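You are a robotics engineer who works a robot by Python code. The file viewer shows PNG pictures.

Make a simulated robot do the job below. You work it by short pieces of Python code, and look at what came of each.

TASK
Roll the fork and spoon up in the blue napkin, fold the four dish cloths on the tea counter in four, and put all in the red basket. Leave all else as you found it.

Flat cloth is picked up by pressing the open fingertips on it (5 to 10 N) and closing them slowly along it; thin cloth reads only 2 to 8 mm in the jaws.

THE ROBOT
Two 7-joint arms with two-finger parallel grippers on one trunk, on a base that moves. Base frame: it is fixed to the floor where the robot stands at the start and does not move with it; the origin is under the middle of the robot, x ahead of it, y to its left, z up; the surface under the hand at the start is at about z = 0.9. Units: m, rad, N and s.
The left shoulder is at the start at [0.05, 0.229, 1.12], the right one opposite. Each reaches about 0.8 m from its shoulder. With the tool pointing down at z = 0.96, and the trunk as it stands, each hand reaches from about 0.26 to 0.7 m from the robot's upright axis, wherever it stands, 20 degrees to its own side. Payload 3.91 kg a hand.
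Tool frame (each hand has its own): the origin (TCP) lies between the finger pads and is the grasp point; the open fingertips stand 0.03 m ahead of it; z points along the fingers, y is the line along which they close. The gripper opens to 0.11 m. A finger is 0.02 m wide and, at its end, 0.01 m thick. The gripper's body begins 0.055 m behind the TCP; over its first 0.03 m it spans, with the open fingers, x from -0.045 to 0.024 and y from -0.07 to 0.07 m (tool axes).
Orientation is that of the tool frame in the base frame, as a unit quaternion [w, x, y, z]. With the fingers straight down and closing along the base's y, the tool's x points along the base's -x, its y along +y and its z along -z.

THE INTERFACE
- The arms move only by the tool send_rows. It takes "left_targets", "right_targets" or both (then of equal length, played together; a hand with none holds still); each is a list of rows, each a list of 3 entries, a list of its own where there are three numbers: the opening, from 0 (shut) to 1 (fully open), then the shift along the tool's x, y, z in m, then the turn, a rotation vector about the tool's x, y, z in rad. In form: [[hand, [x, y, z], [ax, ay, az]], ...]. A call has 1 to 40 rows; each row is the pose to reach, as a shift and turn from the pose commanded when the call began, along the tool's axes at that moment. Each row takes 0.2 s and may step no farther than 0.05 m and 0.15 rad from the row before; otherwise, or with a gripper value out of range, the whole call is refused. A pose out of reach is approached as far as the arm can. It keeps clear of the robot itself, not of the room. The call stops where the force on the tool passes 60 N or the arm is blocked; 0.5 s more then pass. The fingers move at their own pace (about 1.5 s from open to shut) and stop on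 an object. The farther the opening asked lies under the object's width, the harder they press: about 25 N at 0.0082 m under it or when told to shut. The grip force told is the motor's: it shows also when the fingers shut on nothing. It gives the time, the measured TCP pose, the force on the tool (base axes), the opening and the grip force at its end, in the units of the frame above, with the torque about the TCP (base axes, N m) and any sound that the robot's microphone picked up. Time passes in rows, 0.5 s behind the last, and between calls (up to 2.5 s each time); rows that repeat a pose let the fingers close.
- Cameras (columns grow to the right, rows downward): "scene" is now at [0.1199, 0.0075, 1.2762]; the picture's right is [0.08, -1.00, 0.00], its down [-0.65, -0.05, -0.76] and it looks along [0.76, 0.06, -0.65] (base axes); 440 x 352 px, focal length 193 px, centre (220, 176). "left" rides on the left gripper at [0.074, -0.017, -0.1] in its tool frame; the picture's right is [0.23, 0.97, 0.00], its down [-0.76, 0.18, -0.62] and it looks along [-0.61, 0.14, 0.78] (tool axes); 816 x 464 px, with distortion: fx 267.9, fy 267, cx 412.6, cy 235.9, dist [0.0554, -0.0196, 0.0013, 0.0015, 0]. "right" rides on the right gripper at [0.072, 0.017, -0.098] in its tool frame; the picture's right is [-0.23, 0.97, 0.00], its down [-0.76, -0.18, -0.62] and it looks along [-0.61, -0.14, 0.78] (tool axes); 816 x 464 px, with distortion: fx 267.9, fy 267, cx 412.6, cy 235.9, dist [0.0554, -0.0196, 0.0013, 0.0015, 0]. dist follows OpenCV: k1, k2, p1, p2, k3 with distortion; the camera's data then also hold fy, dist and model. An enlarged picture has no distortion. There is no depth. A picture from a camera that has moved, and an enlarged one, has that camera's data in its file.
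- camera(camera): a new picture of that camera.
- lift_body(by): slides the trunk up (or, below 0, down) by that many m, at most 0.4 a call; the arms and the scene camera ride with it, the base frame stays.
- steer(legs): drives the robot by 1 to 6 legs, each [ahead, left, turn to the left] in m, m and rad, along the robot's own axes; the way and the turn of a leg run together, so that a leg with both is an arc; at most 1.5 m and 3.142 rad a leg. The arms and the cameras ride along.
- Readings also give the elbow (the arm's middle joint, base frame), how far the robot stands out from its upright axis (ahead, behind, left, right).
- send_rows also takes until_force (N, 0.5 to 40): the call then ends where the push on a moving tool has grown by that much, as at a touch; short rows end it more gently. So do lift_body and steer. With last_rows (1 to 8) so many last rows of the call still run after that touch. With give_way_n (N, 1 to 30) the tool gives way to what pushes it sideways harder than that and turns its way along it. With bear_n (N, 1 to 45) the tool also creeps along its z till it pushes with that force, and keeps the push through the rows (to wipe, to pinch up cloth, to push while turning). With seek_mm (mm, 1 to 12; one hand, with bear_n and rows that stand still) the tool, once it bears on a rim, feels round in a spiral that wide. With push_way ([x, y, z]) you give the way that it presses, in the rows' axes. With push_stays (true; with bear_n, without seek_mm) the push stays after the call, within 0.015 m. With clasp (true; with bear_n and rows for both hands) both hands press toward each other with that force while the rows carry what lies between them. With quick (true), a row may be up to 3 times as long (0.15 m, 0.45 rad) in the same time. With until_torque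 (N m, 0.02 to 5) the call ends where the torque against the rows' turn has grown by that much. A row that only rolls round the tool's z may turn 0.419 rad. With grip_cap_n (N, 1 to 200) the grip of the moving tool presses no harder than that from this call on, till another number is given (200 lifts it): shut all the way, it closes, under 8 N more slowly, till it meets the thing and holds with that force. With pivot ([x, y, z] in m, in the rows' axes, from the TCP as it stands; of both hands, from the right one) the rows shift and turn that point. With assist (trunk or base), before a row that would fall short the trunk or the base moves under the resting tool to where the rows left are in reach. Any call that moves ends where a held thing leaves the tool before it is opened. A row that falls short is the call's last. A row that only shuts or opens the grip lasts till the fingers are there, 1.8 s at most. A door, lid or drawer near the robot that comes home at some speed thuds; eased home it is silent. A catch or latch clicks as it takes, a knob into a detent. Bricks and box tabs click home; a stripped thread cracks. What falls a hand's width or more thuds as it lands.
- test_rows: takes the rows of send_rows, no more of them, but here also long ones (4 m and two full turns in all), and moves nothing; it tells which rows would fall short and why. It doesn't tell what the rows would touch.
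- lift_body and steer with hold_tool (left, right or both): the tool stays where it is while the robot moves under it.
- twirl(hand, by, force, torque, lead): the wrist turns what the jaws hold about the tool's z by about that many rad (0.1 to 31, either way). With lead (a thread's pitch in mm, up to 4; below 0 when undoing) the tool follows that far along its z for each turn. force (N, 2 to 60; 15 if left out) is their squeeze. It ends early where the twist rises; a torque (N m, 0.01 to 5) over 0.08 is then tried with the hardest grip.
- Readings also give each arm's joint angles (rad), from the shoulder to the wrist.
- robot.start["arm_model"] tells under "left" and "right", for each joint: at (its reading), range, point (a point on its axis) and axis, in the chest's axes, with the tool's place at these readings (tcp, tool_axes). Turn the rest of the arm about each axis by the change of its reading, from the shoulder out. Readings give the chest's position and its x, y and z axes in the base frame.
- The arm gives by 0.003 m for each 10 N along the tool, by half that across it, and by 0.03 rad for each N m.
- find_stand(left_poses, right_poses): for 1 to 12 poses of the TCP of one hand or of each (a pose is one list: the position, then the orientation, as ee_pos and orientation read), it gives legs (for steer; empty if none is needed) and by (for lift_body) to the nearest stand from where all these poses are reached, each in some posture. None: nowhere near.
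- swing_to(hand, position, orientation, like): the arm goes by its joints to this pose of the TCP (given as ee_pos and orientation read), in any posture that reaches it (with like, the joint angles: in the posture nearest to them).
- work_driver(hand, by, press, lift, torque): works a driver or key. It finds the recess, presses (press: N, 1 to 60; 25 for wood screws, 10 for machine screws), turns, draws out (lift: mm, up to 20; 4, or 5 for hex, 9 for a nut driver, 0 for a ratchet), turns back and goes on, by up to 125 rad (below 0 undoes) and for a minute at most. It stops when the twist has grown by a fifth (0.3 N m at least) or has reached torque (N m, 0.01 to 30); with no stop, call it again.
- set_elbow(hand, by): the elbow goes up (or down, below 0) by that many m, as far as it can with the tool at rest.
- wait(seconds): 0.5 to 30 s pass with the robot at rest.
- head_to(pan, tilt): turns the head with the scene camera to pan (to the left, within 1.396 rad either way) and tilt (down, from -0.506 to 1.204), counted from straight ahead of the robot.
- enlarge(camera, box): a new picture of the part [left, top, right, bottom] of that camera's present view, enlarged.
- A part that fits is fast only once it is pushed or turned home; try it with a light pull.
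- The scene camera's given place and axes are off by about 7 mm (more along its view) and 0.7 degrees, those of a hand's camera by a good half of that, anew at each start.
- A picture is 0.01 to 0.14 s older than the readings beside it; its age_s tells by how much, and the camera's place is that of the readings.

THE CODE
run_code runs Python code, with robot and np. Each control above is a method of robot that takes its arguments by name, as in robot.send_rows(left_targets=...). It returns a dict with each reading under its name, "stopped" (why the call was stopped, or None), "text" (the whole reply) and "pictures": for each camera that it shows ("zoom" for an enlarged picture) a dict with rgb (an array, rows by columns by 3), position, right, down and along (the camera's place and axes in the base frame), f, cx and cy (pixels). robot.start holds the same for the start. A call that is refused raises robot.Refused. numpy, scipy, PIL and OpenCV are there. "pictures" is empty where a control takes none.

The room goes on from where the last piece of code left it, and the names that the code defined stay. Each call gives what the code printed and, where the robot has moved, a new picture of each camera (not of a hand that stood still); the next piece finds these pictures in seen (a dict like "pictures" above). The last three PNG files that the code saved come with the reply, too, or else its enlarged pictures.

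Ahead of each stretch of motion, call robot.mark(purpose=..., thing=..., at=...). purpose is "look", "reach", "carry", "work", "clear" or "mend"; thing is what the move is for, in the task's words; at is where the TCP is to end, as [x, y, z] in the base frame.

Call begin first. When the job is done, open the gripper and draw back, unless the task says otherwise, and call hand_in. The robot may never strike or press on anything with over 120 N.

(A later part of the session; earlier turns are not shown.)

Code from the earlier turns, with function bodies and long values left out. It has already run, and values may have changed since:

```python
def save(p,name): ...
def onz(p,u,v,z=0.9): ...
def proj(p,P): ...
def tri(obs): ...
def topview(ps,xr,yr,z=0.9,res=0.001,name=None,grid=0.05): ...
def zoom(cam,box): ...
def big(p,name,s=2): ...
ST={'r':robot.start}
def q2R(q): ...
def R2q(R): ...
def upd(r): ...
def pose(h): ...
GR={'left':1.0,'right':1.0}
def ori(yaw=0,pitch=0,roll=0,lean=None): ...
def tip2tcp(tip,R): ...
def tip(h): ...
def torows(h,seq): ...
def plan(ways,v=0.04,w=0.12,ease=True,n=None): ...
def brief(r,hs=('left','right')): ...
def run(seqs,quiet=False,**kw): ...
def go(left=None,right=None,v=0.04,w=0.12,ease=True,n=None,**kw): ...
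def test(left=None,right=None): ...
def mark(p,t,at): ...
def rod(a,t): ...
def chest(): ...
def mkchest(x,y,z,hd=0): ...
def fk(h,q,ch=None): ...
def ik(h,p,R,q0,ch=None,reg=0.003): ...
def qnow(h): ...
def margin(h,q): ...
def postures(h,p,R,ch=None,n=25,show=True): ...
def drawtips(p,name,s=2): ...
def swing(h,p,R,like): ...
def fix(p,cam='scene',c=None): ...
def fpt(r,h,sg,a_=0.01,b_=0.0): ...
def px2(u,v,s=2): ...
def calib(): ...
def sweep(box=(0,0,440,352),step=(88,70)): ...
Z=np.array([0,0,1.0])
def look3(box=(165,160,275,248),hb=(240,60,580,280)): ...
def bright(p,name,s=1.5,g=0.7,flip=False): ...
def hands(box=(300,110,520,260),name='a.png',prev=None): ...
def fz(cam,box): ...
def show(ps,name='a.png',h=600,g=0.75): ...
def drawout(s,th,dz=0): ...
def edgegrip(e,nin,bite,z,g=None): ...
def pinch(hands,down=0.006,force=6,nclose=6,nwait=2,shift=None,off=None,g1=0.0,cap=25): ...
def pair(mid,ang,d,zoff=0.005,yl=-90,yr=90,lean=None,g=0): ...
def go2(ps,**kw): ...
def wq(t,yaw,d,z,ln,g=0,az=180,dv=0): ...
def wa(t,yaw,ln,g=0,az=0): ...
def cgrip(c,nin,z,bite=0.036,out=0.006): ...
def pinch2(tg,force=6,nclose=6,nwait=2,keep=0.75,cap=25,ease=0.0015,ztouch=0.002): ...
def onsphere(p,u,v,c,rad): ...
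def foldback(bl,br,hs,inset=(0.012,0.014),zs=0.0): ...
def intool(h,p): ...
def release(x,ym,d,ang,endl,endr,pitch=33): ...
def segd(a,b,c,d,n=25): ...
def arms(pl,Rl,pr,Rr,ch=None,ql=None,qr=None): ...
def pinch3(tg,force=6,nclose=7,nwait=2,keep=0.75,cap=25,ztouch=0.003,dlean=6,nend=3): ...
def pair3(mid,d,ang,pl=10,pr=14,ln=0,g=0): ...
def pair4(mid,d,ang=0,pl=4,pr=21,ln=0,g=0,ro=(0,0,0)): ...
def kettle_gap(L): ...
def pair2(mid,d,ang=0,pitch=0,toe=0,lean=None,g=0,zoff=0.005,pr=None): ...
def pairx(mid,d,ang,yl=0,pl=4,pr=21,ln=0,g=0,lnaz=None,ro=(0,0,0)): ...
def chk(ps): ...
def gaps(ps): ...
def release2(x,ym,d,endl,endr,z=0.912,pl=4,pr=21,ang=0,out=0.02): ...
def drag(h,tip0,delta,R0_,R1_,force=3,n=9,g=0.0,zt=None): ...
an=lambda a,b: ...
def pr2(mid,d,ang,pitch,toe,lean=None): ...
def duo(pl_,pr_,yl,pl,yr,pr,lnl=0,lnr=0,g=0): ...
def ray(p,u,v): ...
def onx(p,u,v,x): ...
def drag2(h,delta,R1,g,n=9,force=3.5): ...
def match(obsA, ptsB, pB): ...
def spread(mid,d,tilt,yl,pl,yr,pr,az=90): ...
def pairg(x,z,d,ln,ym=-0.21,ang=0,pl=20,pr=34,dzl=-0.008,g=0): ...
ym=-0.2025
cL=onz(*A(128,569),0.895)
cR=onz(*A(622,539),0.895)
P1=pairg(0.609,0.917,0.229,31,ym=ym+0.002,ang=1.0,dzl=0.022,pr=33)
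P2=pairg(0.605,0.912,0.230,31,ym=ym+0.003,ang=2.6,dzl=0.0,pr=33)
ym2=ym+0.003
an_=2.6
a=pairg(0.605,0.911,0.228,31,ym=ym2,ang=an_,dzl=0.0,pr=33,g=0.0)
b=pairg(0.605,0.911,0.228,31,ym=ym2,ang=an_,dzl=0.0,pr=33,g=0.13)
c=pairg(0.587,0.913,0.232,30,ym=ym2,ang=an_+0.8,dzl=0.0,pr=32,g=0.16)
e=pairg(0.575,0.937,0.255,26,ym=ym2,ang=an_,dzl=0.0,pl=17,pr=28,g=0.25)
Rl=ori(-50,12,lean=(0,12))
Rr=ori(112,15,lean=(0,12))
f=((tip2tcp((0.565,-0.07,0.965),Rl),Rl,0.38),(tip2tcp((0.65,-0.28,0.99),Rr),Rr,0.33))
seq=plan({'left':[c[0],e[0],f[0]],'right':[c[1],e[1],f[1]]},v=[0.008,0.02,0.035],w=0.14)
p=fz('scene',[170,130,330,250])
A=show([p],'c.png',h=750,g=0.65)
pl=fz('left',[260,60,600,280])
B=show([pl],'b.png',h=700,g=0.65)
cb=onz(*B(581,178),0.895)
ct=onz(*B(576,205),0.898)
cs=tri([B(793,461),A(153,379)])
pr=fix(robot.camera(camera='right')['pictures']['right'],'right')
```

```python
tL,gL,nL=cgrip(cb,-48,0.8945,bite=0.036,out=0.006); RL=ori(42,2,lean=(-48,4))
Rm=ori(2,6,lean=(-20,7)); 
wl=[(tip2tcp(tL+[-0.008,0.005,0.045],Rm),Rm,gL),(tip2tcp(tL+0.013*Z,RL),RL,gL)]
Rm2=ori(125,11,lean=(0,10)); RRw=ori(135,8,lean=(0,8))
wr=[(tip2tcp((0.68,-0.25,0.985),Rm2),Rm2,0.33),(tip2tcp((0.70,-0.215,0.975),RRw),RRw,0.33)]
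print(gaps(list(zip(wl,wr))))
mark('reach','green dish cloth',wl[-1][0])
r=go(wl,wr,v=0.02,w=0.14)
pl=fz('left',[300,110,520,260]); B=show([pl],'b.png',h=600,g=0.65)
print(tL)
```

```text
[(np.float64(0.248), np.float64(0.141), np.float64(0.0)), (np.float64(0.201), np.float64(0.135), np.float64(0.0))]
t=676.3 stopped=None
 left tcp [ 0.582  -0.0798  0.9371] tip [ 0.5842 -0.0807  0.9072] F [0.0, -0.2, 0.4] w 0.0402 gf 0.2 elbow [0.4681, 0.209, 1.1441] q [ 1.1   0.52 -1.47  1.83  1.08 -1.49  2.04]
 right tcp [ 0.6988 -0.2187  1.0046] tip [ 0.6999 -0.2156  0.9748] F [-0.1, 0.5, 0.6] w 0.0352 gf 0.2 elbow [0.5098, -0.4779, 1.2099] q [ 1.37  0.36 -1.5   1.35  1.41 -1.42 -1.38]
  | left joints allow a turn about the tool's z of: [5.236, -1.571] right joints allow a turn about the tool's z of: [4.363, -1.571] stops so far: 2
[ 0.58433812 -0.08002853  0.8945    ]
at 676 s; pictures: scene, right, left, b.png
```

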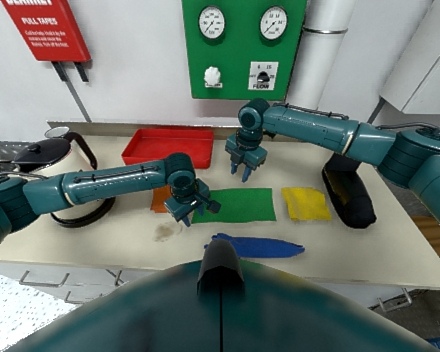

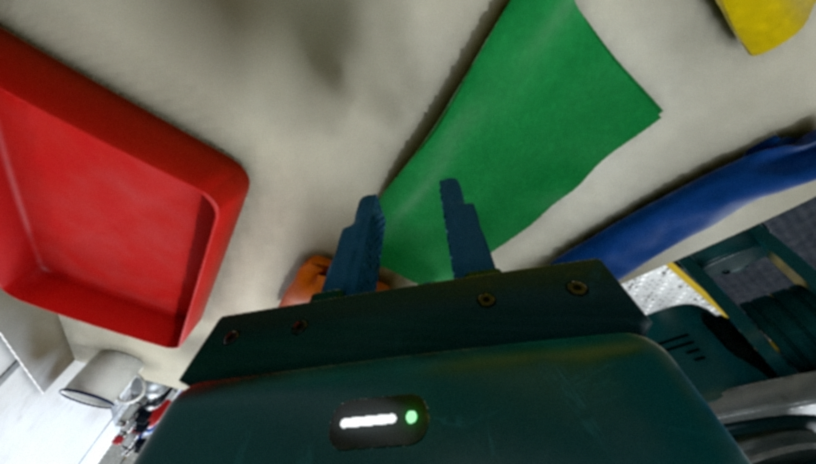

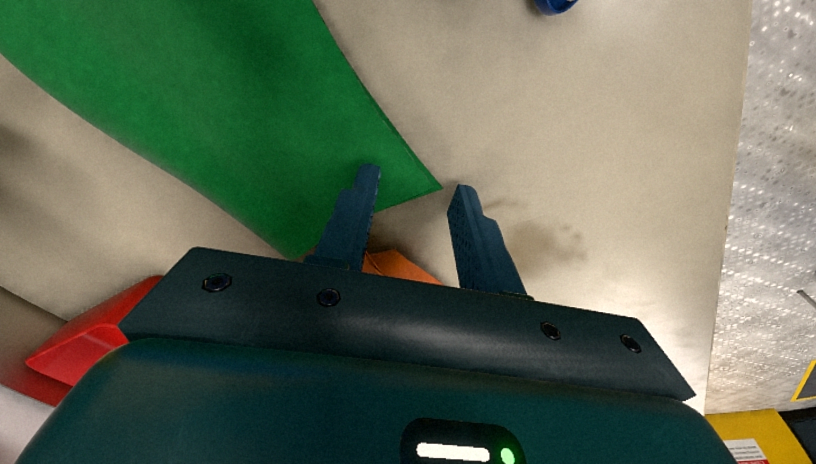

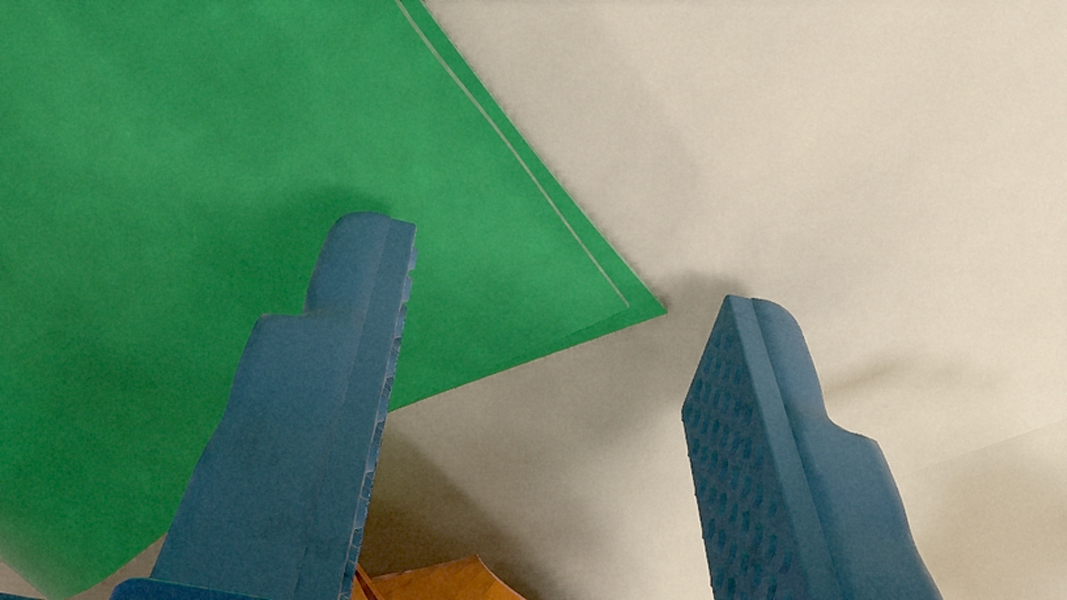

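```python
cb=onz(*B(667,314),0.895); print(cb)
tL,gL,nL=cgrip(cb,-48,0.8945,bite=0.0345,out=0.0057)
r=pinch3({'left':(tL,RL,nL)},nclose=7,keep=0.8,dlean=1,ztouch=0.002)
pl0=fz('left',[300,110,520,260])
if r['left_grip_width']>0.0021 and r['left_grip_force']>15:
    t0=tip('left'); RL2=ori(8,24,lean=(-90,3))
    tR,gR,nR=cgrip((0.697,-0.073),-126,0.901,bite=0.030,out=0.006); RR=ori(144,1,lean=(-126,4))
    Rm=ori(26,12,lean=(-60,4)); Rm2=ori(141,5,lean=(-60,3))
    wl=[(tip2tcp(t0+[-0.002,-0.001,0.009],Rm),Rm,0),(tip2tcp(t0+[-0.005,-0.003,0.011],RL2),RL2,0)]
    wr=[(tip2tcp((0.70,-0.145,0.96),Rm2),Rm2,gR),(tip2tcp(tR+[0.002,-0.002,0.032],RR),RR,gR)]
    print(gaps(list(zip(wl,wr)))); t=test(wl,wr)
    if 'every row' in t['text']:
        mark('reach','green dish cloth',wr[-1][0])
        r=go(wl,wr,v=0.025)
pr=fz('right',[280,110,540,290]); B=show([pl0,pr],'b.png',h=520,g=0.65)
```

```text
[ 0.57268753 -0.06777328  0.895     ]
t=679.3 stopped=None
 left tcp [ 0.5911 -0.0896  0.9283] tip [ 0.5937 -0.0908  0.8984] F [-0.8, 0.7, 5.5] w 0.0019 gf 25.3 elbow [0.4711, 0.1992, 1.1381] q [ 1.09  0.49 -1.47  1.78  1.06 -1.47  2.01]
  | left joints allow a turn about the tool's z of: [5.061, -1.745] stops so far: 2
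at 679 s; pictures: scene, left, b.png
```

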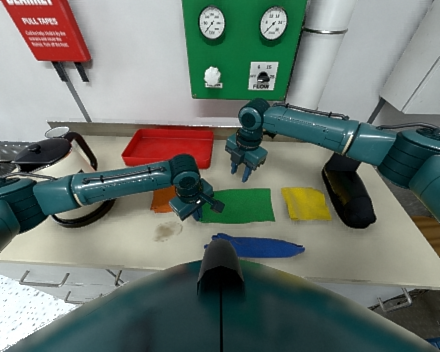

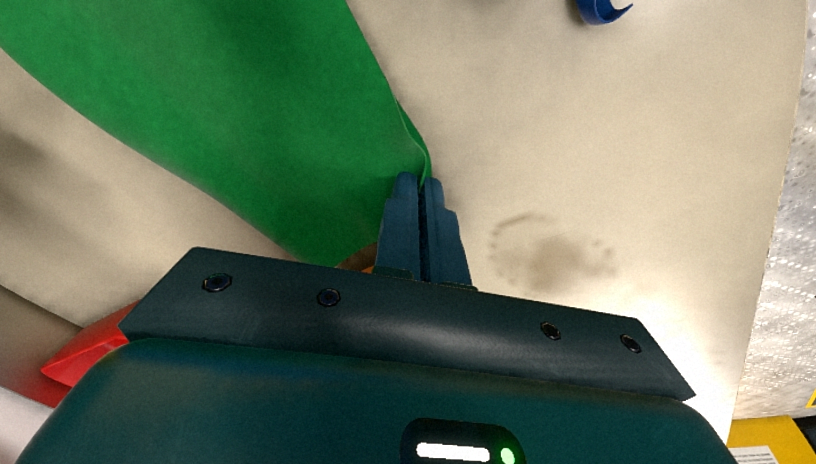

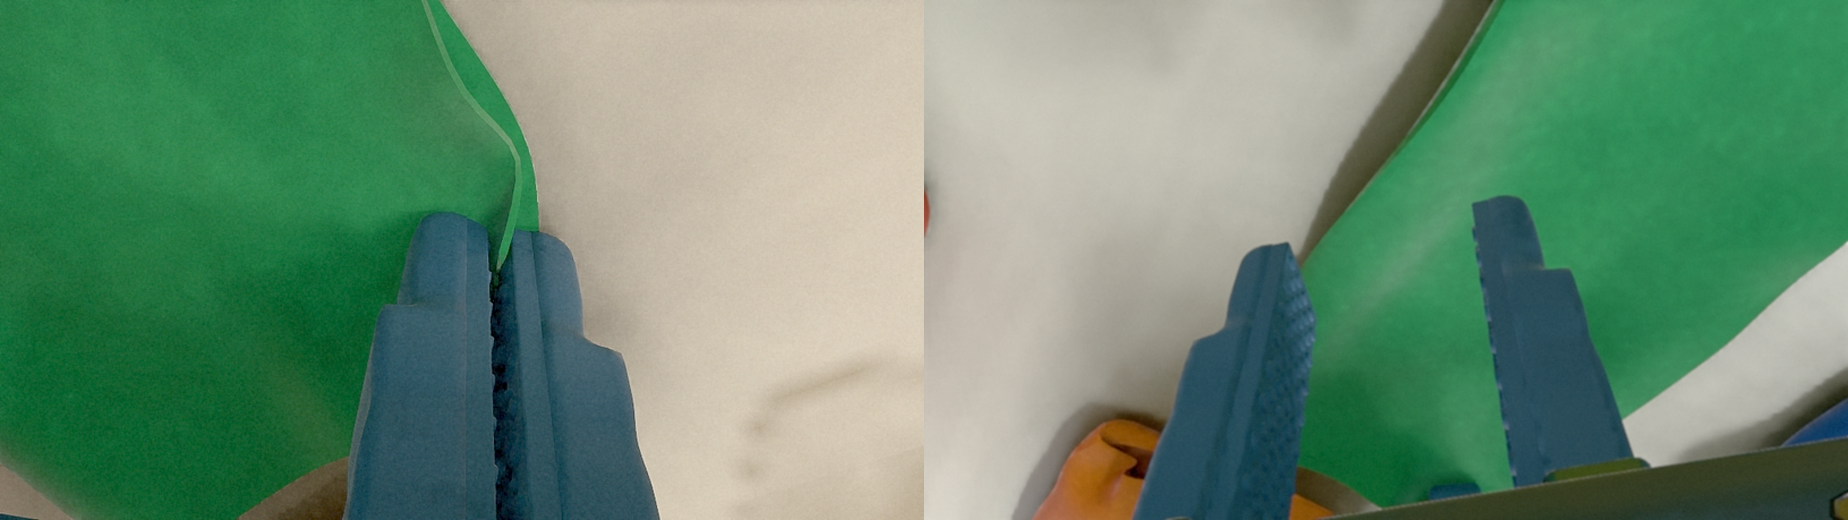

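```python
t0=tip('left'); Rc=pose('left')[1]; RL=ori(42,2,lean=(-48,5.5))
mark('mend','green dish cloth',tip2tcp(tL+0.013*Z,RL))
seq=[(tip2tcp(t0+0.004*Z,Rc),Rc,0.12),(tip2tcp(t0+0.008*Z-nL*0.004,Rc),Rc,0.2),(tip2tcp(tL+0.015*Z+nL*0.004,RL),RL,0.3),(tip2tcp(tL+0.015*Z,RL),RL,0.39),(tip2tcp(tL+0.015*Z,RL),RL,0.39)]
r=run({'left':seq})
pl=fz('left',[300,110,520,260]); B=show([pl],'b.png',h=700,g=0.65)
```

```text
t=680.5 stopped=None
 left tcp [ 0.5795 -0.0766  0.9366] tip [ 0.5821 -0.0781  0.9068] F [0.1, 0.0, 0.2] w 0.0426 gf 0.0 elbow [0.4631, 0.216, 1.1411] q [ 1.08  0.55 -1.46  1.86  1.06 -1.48  2.03]
  | left joints allow a turn about the tool's z of: [5.236, -1.571] stops so far: 2
at 680 s; pictures: scene, left, b.png
```

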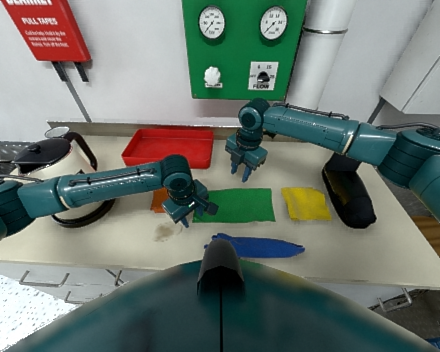

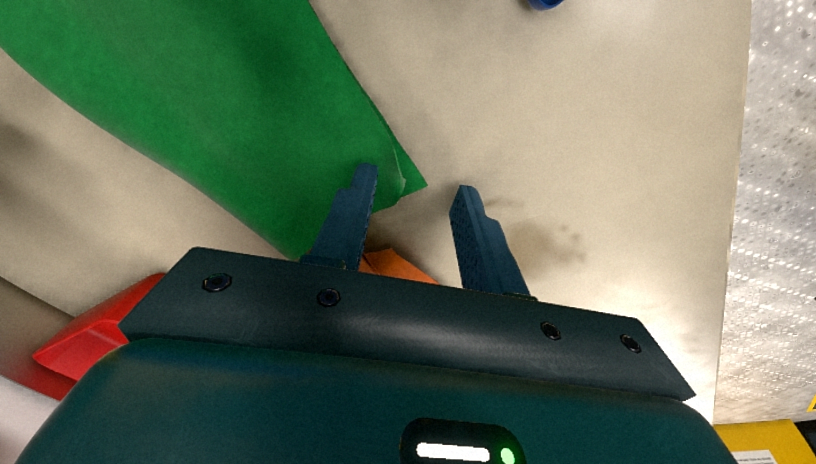

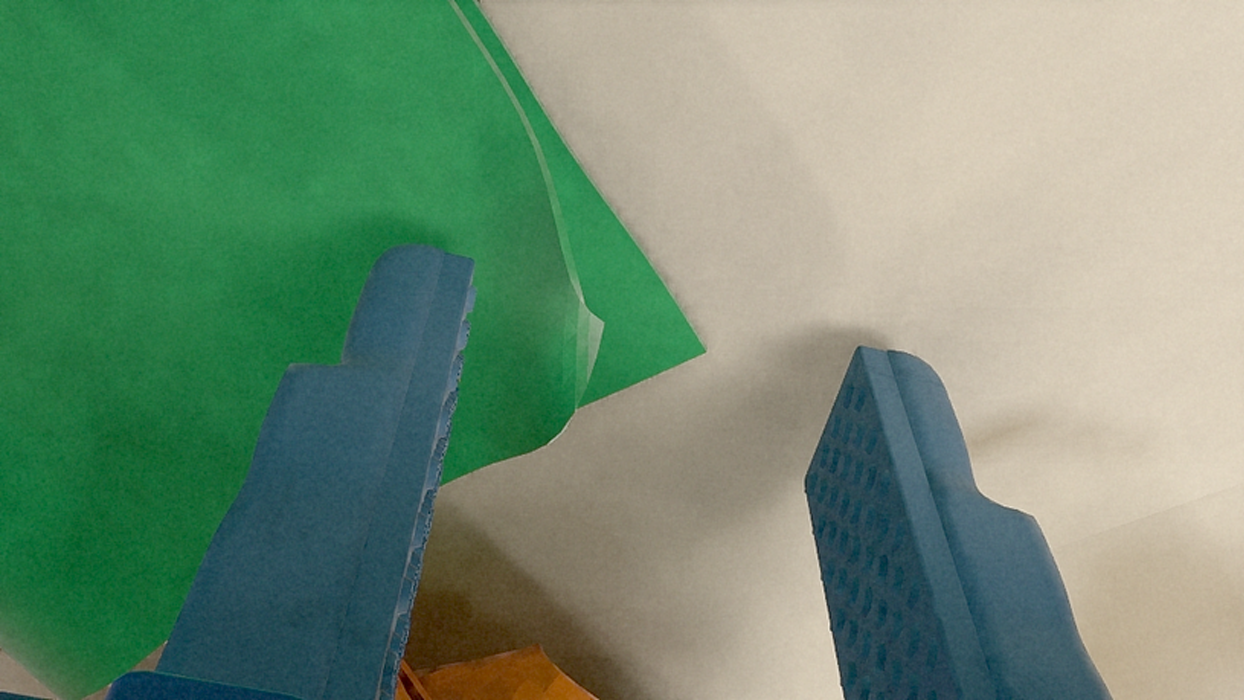

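```python
cb=onz(*B(706,350),0.895); print(cb)
tL,gL,nL=cgrip(cb,-48,0.8945,bite=0.037,out=0.0056); RL=ori(42,1,lean=(-48,5.5))
r=go(left=[(tip2tcp(tL+0.010*Z,RL),RL,GR['left'])],v=0.01,quiet=True)
r=pinch3({'left':(tL,RL,nL)},force=7,nclose=7,keep=0.6,dlean=4,ztouch=0.002)
pl=fz('left',[340,130,500,240]); B=show([pl],'b.png',h=600,g=0.65)
```

```text
[ 0.5771228  -0.07280081  0.895     ]
t=684.1 stopped=None
 left tcp [ 0.5929 -0.0905  0.9275] tip [ 0.5967 -0.0939  0.8979] F [-0.7, 0.7, 7.1] w 0.0019 gf 20.1 elbow [0.4608, 0.211, 1.133] q [ 1.05  0.53 -1.44  1.82  1.02 -1.39  2.  ]
  | left joints allow a turn about the tool's z of: [5.236, -1.745] stops so far: 2
at 684 s; pictures: scene, left, b.png
```

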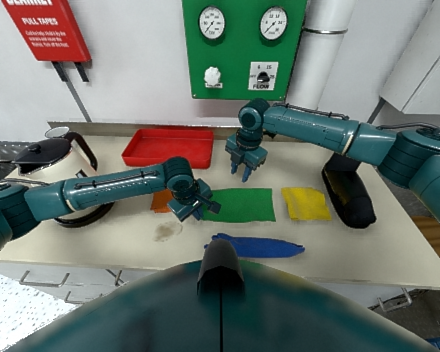

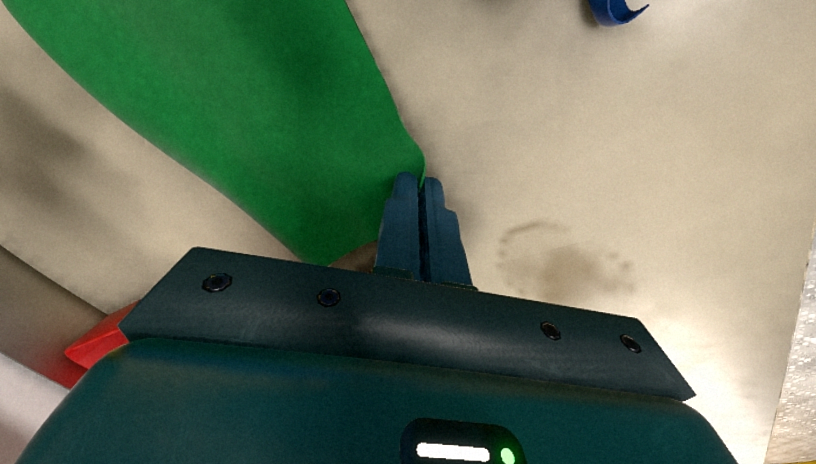

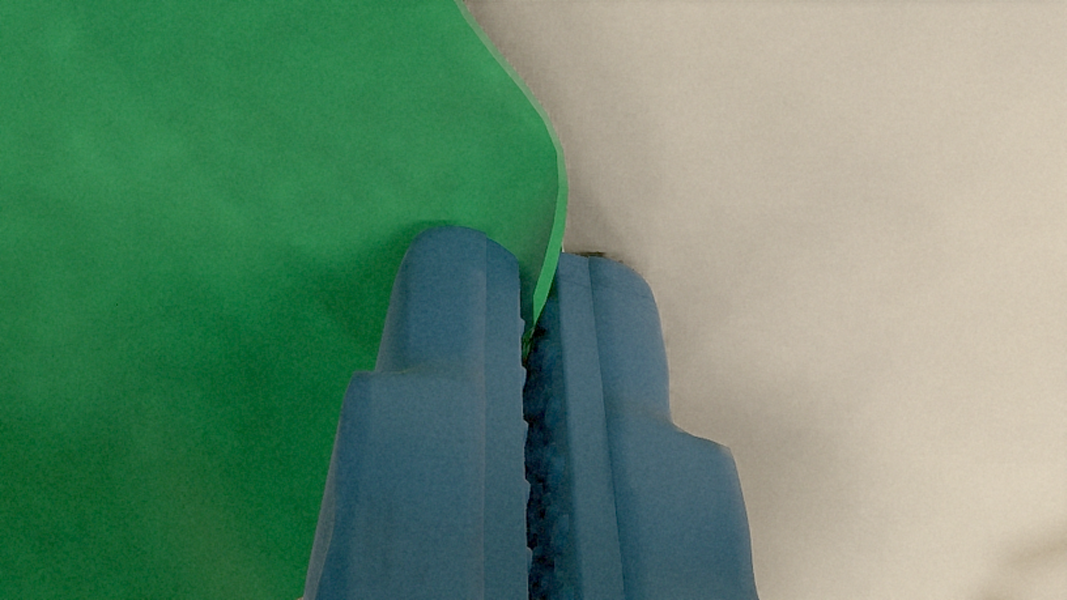

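```python
t0=tip('left'); Rc=pose('left')[1]; R1=ori(35,8,lean=(-48,4))
mark('mend','green dish cloth',tip2tcp(t0+[0.006,-0.006,0.04],R1))
r=go(left=[(tip2tcp(t0+[0.006,-0.006,0.04],R1),R1,0)],v=0.012)
pl=fz('left',[280,90,560,270]); p=fz('scene',[180,180,250,236]); B=show([pl,p],'b.png',h=600,g=0.65)
```

```text
t=685.4 stopped=None
 left tcp [ 0.5979 -0.1011  0.9651] tip [ 0.6027 -0.1001  0.9355] F [0.2, -0.2, 0.2] w 0.0019 gf 19.8 elbow [0.486, 0.1831, 1.155] q [ 1.16  0.43 -1.47  1.81  1.03 -1.58  1.97]
  | left joints allow a turn about the tool's z of: [5.061, -1.396] stops so far: 2
at 685 s; pictures: scene, left, b.png
```

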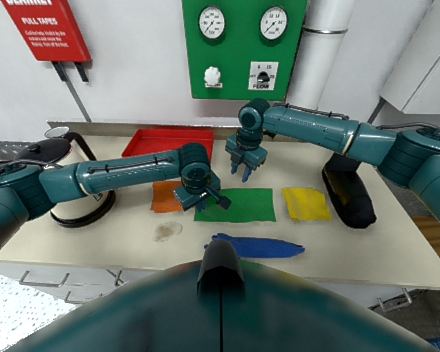

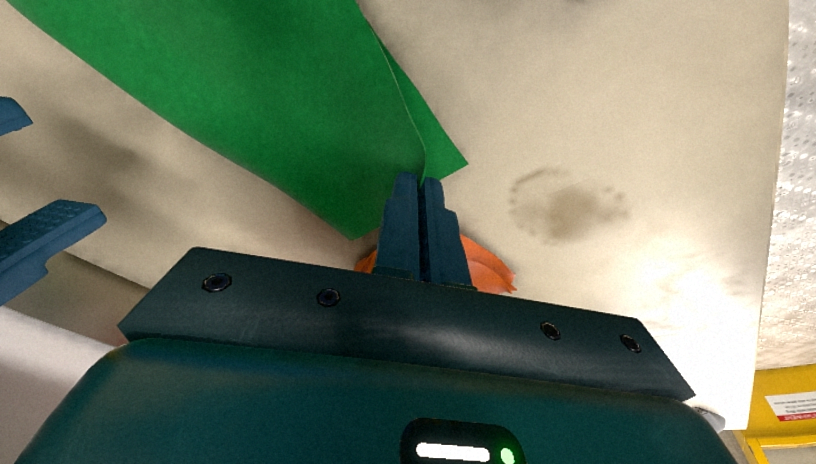

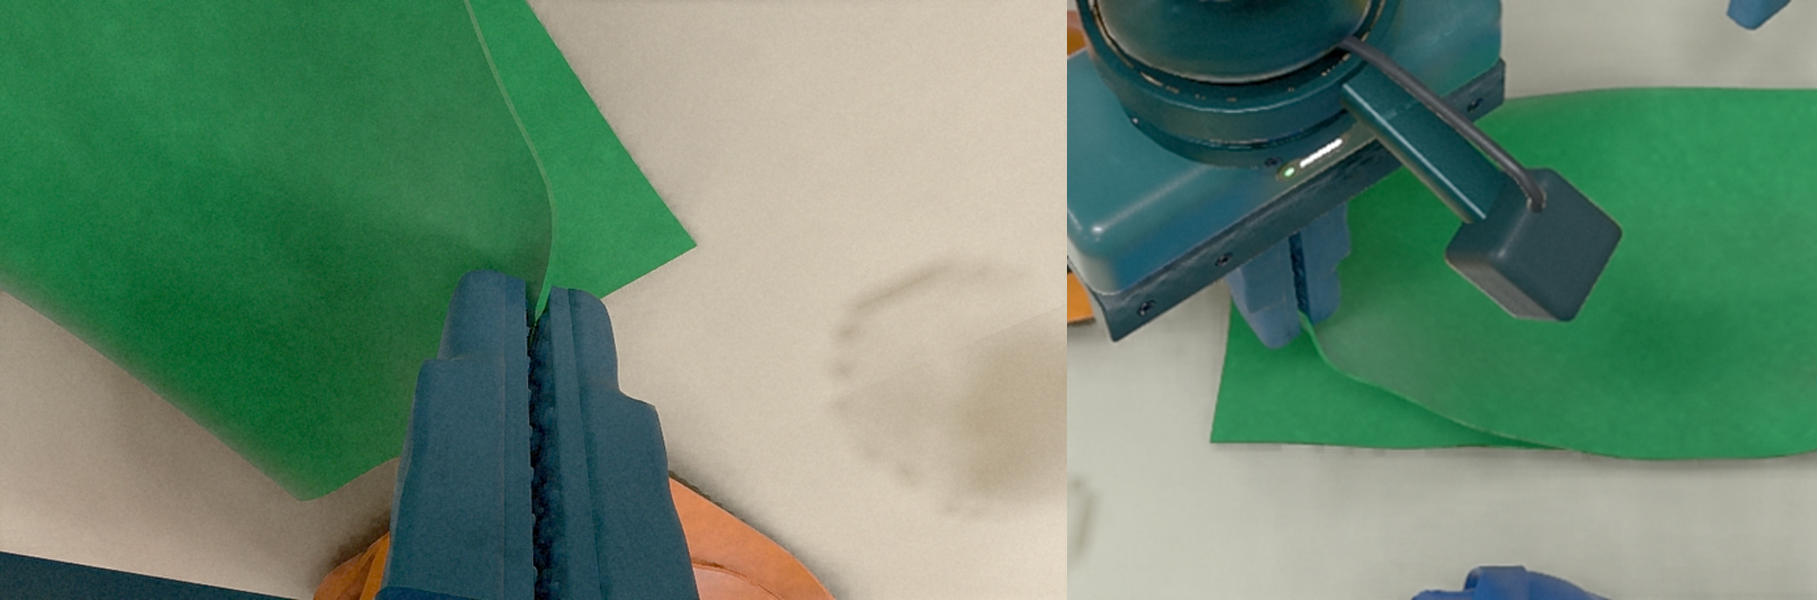

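```python
cb=onz(*B(696,245),0.895); print(cb,onz(*B(1211,441),0.895),an(cb,onz(*B(530,5),0.895)),an(cb,onz(*B(605,297),0.895)))
print([k for k in ST['r'] if k.startswith('left')]); print(ST['r']['text'])
```

```text
[ 0.58228034 -0.0749486   0.895     ] [ 0.58407215 -0.07829428  0.895     ] -94.0 -3.7
['left_ee_pos', 'left_orientation', 'left_ft_force', 'left_ft_torque', 'left_grip_width', 'left_grip_force', 'left_joint angles', 'left_elbow', "left joints allow a turn about the tool's z of"]
time: 685.4
left_ee_pos: [0.5979, -0.1011, 0.9651]
left_orientation: [0.081, -0.302, 0.95, -0.009]
left_ft_force: [0.2, -0.2, 0.2]
left_ft_torque: [0.03, 0.02, 0.01]
left_grip_width: 0.0019
left_grip_force: 19.8
left_joint angles: [1.161, 0.431, -1.468, 1.81, 1.03, -1.583, 1.97]
left_elbow: [0.486, 0.1831, 1.155]
right_ee_pos: [0.6989, -0.2189, 1.0047]
right_orientation: [-0.056, 0.924, -0.379, -0.001]
right_ft_force: [0.1, 0.2, 0.6]
right_ft_torque: [-0.03, 0.02, 0.01]
right_grip_width: 0.0352
right_grip_force: 0.1
right_joint angles: [1.367, 0.363, -1.497, 1.354, 1.41, -1.421, -1.377]
right_elbow: [0.5098, -0.4779, 1.2099]
left joints allow a turn about the tool's z of: [5.061, -1.396]
trunk travel left (down, up): [-0.489, 0.014]
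robot x, y, heading: [0.1735, -0.1614, 0.0]
stands out: [0.59, 0.3, 0.4, 0.38]
chest position: [0.1692, -0.1577, 1.2686]
chest axes: [[1.0, 0.0, 0.0], [0.0, 1.0, 0.0001], [0.0, -0.0001, 1.0]]
head pan, tilt: [-0.002, 0.801]
stops so far: 2
at 685 s; pictures: none, as the robot has not moved
```

```python
nin=-48; nL=np.array([np.cos(np.radians(nin)),np.sin(np.radians(nin)),0]); pin=np.array([cb[0],cb[1],0.8985])+nL*0.032
def innerpose(pin,n,w,lean,yaw,pitch=0):
    az=np.degrees(np.arctan2(n[1],n[0])); R=ori(yaw,pitch,lean=(az,lean)); y=R.apply([0,1,0]); y=y*np.sign(y@n)
    return (tip2tcp(pin-y*w/2,R),R,w/0.11)
R0_=ori(42,0)
r=go(left=[(tip2tcp(pin+0.003*Z,R0_),R0_,0)],v=0.014,quiet=True)
print('free',r['left_ft_force'],r['left_ft_torque'],tip('left'))
seq=[innerpose(pin,nL,0,0,42)]*2+[innerpose(pin,nL,w_,l_,42) for w_,l_ in ((0.008,0),(0.016,0),(0.024,0),(0.032,0.5),(0.038,2),(0.038,3.5),(0.038,4.5),(0.038,4.5),(0.038,4.5))]
r=run({'left':seq},bear_n=7)
def split(h,n,base):
    T=np.array(ST['r'][h+'_ft_torque'])-base; F=np.array(ST['r'][h+'_ft_force'])
    ax=np.cross(n,Z)  # torque of an upward force at +n
    lev=(T-np.cross(tip(h)-pose(h)[0],F))@ax
    return round(lev/max(F[2],0.1),4)
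print(r['left_ft_torque'],'centre of pressure along inward',split('left',nL,np.array([0.03,0.02,0.01])))
pl=fz('left',[300,110,520,260]); B=show([pl],'b.png',h=700,g=0.65)
```

```text
free [0.0, -0.3, 0.3] [0.05, 0.0, -0.01] [ 0.60374407 -0.09822164  0.90150006]
t=689.0 stopped=None
 left tcp [ 0.5895 -0.0842  0.9288] tip [ 0.5911 -0.086   0.8989] F [0.9, -0.9, 6.7] w 0.0372 gf 0.1 elbow [0.4638, 0.204, 1.1319] q [ 1.05  0.51 -1.42  1.78  1.08 -1.48  1.97]
  | left joints allow a turn about the tool's z of: [5.061, -1.745] stops so far: 2
[0.12, 0.06, 0.0] centre of pressure along inward -0.022
at 689 s; pictures: scene, left, b.png
```

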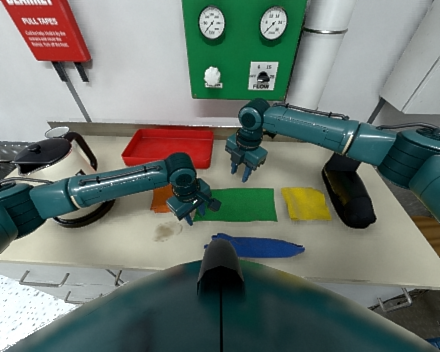

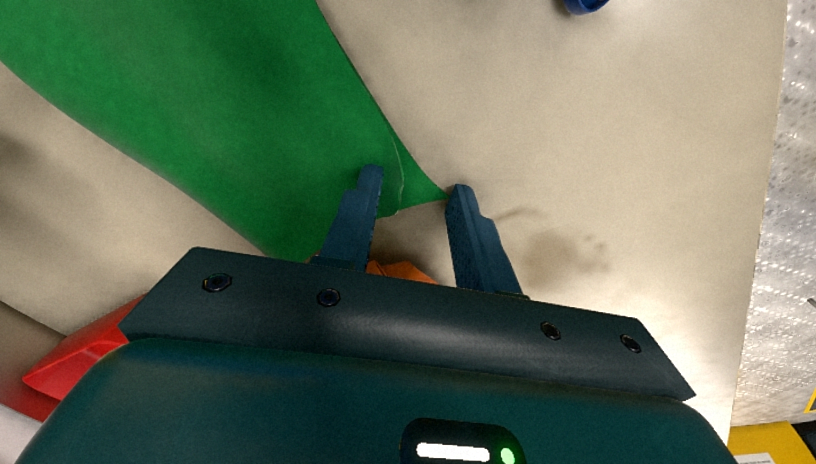

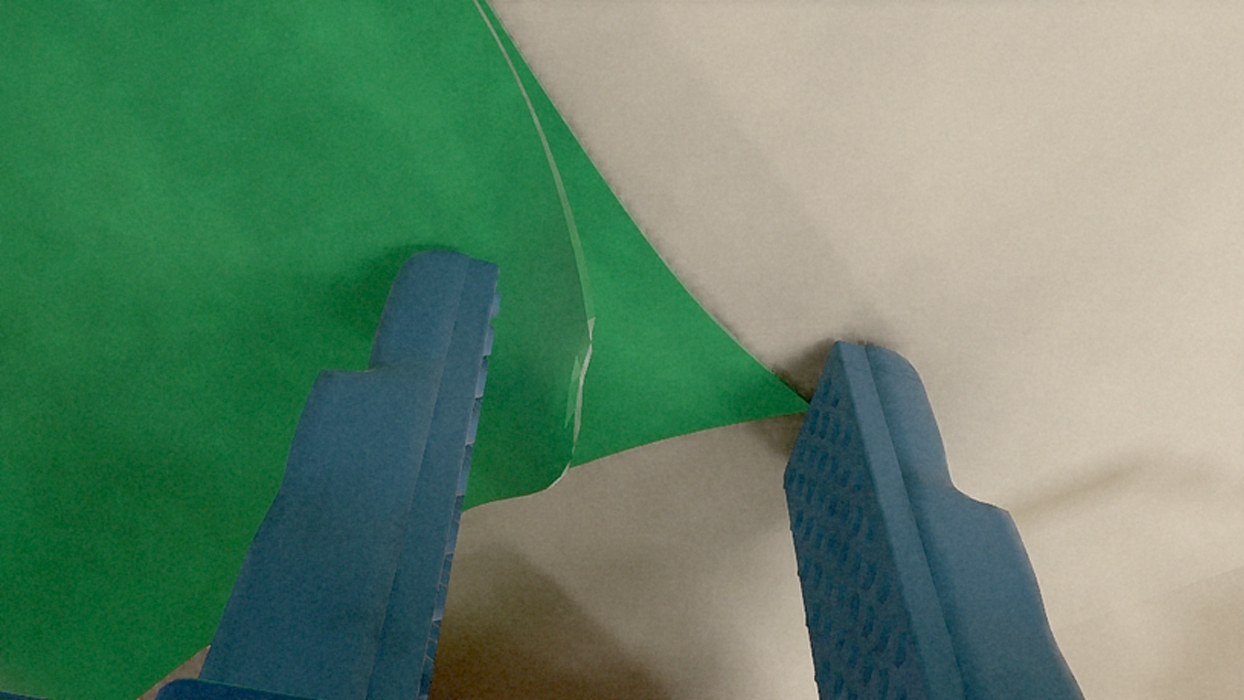

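```python
P,R=pose('left'); y=R.apply([0,1,0]); y*=np.sign(y@nL); pin=tip('left')+y*0.0372/2; print(pin)
seq=[innerpose(pin,nL,w_,l_,42) for w_,l_ in ((0.0372,2),(0.0372,0),(0.0372,-1),(0.043,-1),(0.049,-1),(0.049,0),(0.049,2),(0.049,3.2),(0.049,3.2),(0.049,3.2),(0.049,3.2))]
r=run({'left':seq},bear_n=7)
print(r['left_ft_torque'],'centre of pressure along inward',split('left',nL,np.array([0.04,0.01,0.0])))
pl=fz('left',[300,110,520,260]); B=show([pl],'b.png',h=700,g=0.65)
```

```text
[ 0.60350876 -0.09975651  0.90037977]
t=691.3 stopped=None
 left tcp [ 0.5862 -0.0808  0.9281] tip [ 0.5874 -0.0821  0.8982] F [2.0, -0.9, 6.3] w 0.0490 gf 0.0 elbow [0.4641, 0.2051, 1.1311] q [ 1.05  0.51 -1.42  1.78  1.08 -1.5   1.97]
  | left joints allow a turn about the tool's z of: [5.061, -1.571] stops so far: 2
[0.15, 0.11, 0.01] centre of pressure along inward -0.0349
at 691 s; pictures: scene, left, b.png
```

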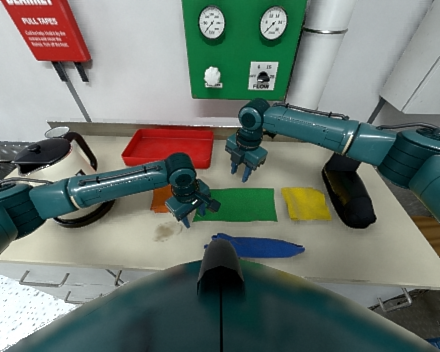

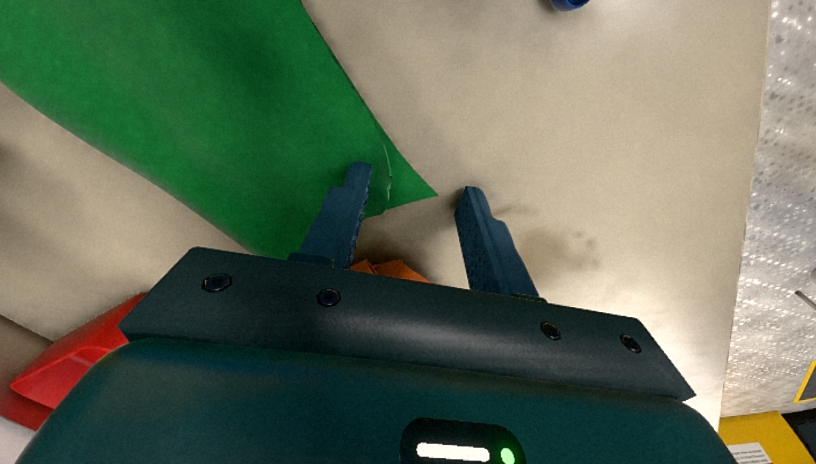

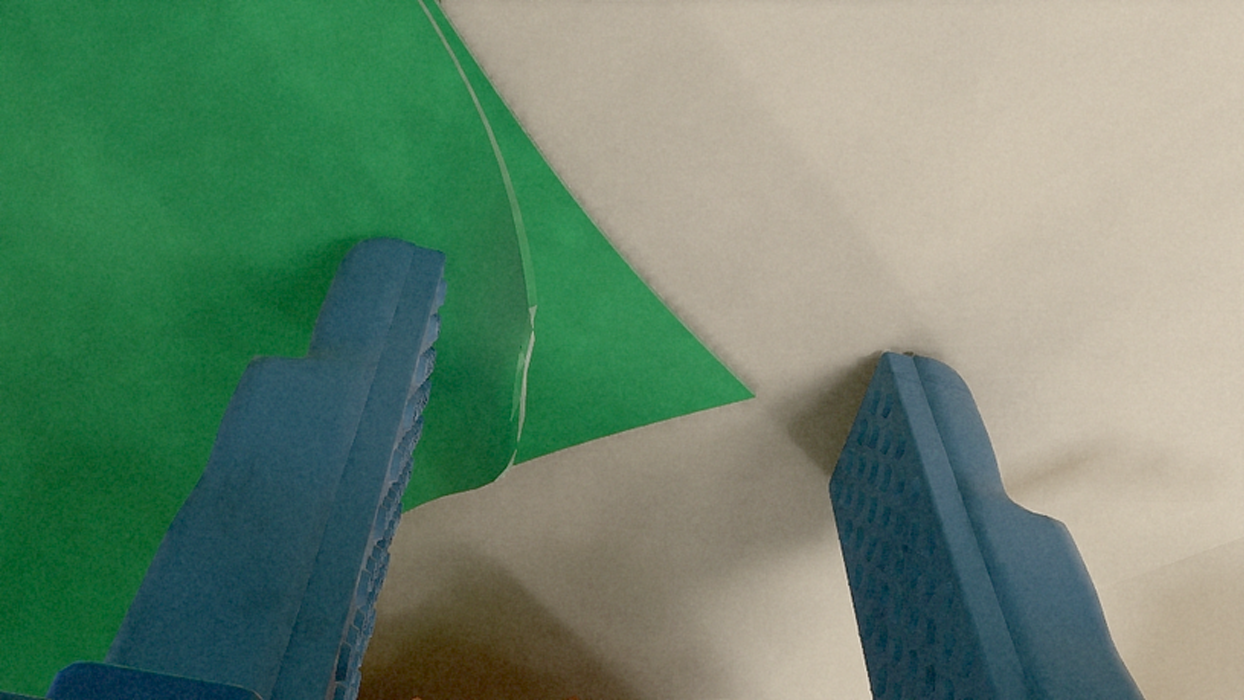

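```python
for l_ in (2.0,1.0,0.0):
    P,R=pose('left'); y=R.apply([0,1,0]); y*=np.sign(y@nL); pin=tip('left')+y*0.049/2
    r=run({'left':[innerpose(pin,nL,0.049,l_,42)]*4},bear_n=7,quiet=True)
    s_=split('left',nL,np.array([0.04,0.01,0.0])); y=pose('left')[1].apply([0,1,0]); y*=np.sign(y@nL)
    print(l_,np.degrees(np.arcsin(y[2])).round(2),r['left_ft_force'],r['left_ft_torque'],s_,tip('left'))
    if s_>-0.015: break
pl=fz('left',[300,110,520,260]); B=show([pl],'b.png',h=700,g=0.65)
```

```text
2.0 2.21 [0.0, -1.2, 6.7] [0.1, 0.09, 0.02] -0.0198 [ 0.58737823 -0.08215759  0.89752236]
1.0 1.3 [-1.4, 0.4, 8.3] [-0.1, -0.12, -0.02] 0.0268 [ 0.58730582 -0.08215028  0.89720779]
at 693 s; pictures: scene, b.png
```

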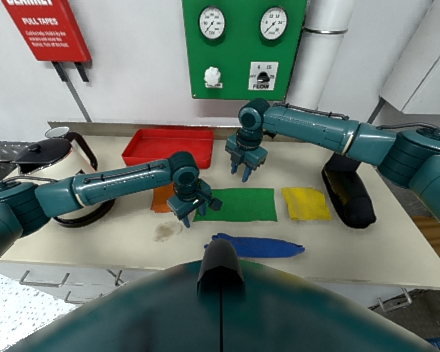

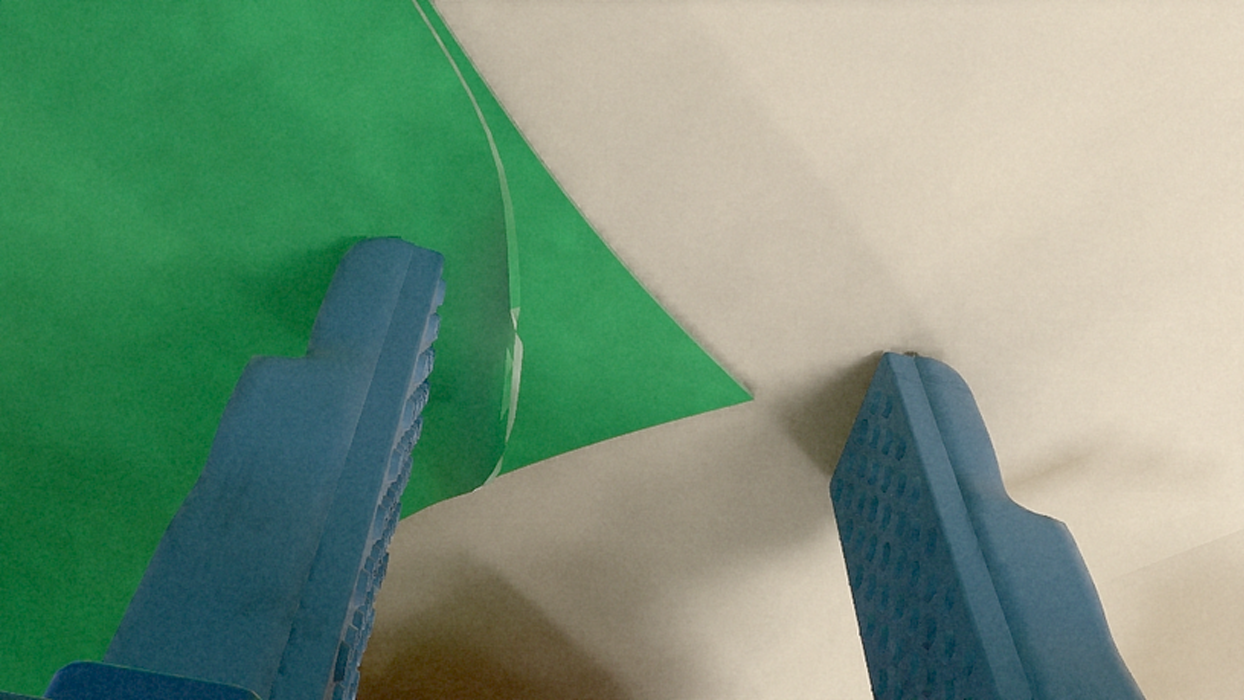

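```python
P,R=pose('left'); y=R.apply([0,1,0]); y*=np.sign(y@nL); pin=tip('left')+y*0.049/2
ws=[0.049,0.049,0.045,0.041,0.037,0.032,0.026,0.02,0.013,0.006,0,0,0,0]
ln=lambda w: min(np.degrees(np.arcsin(0.0021/(w+0.006)))-0.35,6.0)
seq=[innerpose(pin-nL*0.005*(1-w_/0.049),nL,w_,ln(w_),42) for w_ in ws]; print([round(ln(w_),1) for w_ in ws])
r=run({'left':seq},bear_n=7,grip_cap_n=25)
pl=fz('left',[340,130,500,240]); B=show([pl],'b.png',h=600,g=0.65)
```

```text
[np.float64(1.8), np.float64(1.8), np.float64(2.0), np.float64(2.2), np.float64(2.4), np.float64(2.8), np.float64(3.4), np.float64(4.3), np.float64(6.0), 6.0, 6.0, 6.0, 6.0, 6.0]
t=696.3 stopped=None
 left tcp [ 0.5975 -0.093   0.9276] tip [ 0.5995 -0.0952  0.8977] F [-0.9, 0.9, 7.4] w 0.0029 gf 23.8 elbow [0.4658, 0.197, 1.1281] q [ 1.04  0.48 -1.4   1.74  1.06 -1.47  1.96]
  | left joints allow a turn about the tool's z of: [5.061, -1.745] stops so far: 2
at 696 s; pictures: scene, left, b.png
```

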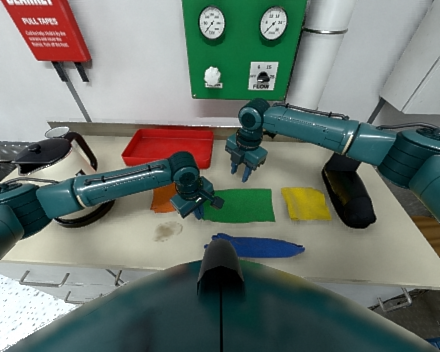

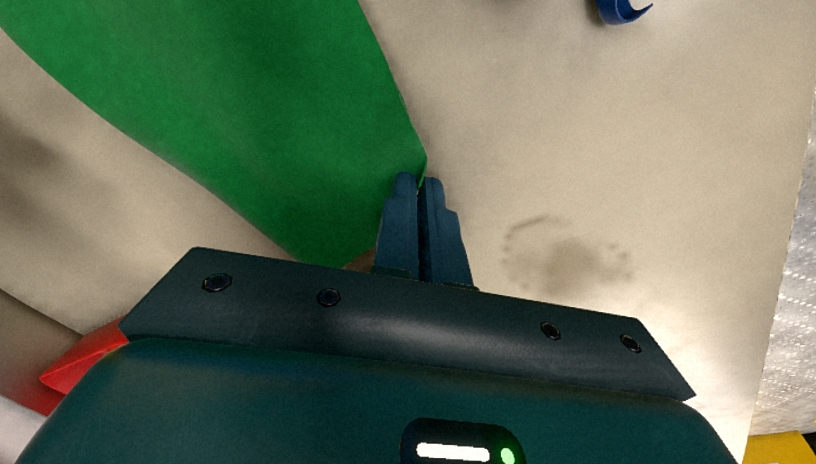

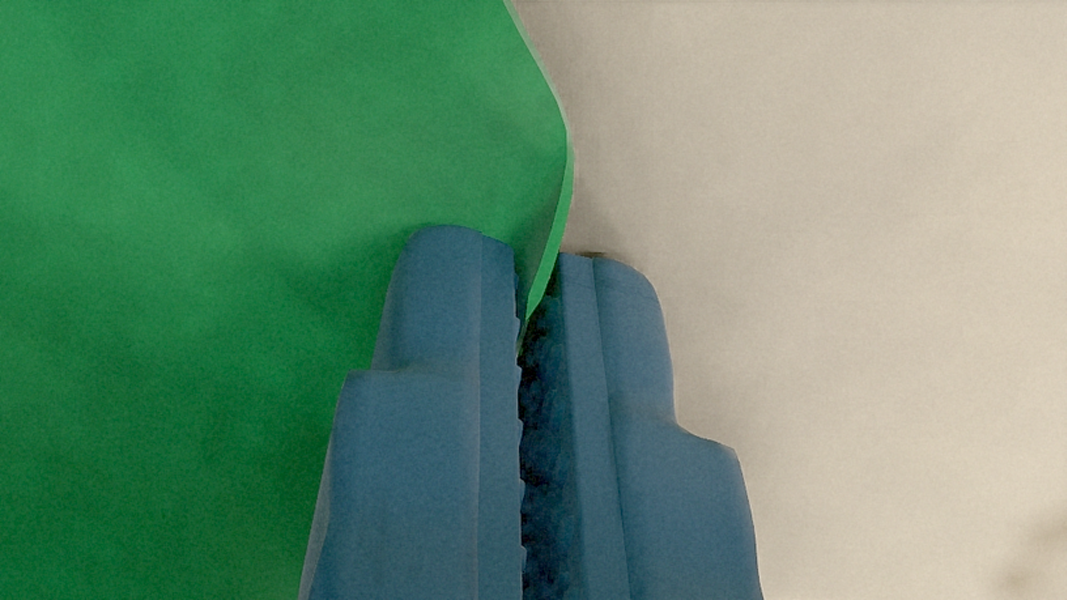

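```python
t0=tip('left'); RL2=ori(8,24,lean=(-90,3))
tR,gR,nR=cgrip((0.700,-0.078),-126,0.901,bite=0.030,out=0.006); RR=ori(144,1,lean=(-126,2.5))
Rm=ori(26,12,lean=(-60,4)); Rm2=ori(141,5,lean=(-60,3))
wl=[(tip2tcp(t0+[-0.002,-0.001,0.010],Rm),Rm,0),(tip2tcp(t0+[-0.006,-0.003,0.013],RL2),RL2,0)]
wr=[(tip2tcp((0.70,-0.145,0.96),Rm2),Rm2,gR),(tip2tcp(tR+[0.002,-0.002,0.032],RR),RR,gR)]
print(gaps(list(zip(wl,wr)))); t=test(wl,wr)
if 'every row' in t['text']:
    mark('reach','green dish cloth',wr[-1][0])
    r=go(wl,wr,v=0.025)
pl=fz('left',[280,90,520,260]); pr=fz('right',[280,110,540,290]); B=show([pl,pr],'b.png',h=520,g=0.65)
```

```text
[(np.float64(0.161), np.float64(0.135), np.float64(0.0)), (np.float64(0.154), np.float64(0.134), np.float64(0.0))]
every row is in reach
t=698.4 stopped=None
 left tcp [ 0.5816 -0.0986  0.936 ] tip [ 0.5936 -0.0982  0.9085] F [0.2, -0.2, 0.6] w 0.0025 gf 23.7 elbow [0.4769, 0.1949, 1.1481] q [ 1.14  0.48 -1.65  1.97  0.69 -1.48  1.73]
 right tcp [ 0.6962 -0.0885  0.9619] tip [ 0.6951 -0.0895  0.9319] F [0.0, 0.2, 1.3] w 0.0352 gf 0.0 elbow [0.512, -0.3102, 1.199] q [ 1.34 -0.19 -1.58  0.74  1.4  -1.47 -1.58]
  | left joints allow a turn about the tool's z of: [5.411, -2.269] right joints allow a turn about the tool's z of: [4.538, -1.396] stops so far: 2
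at 698 s; pictures: scene, right, left, b.png
```

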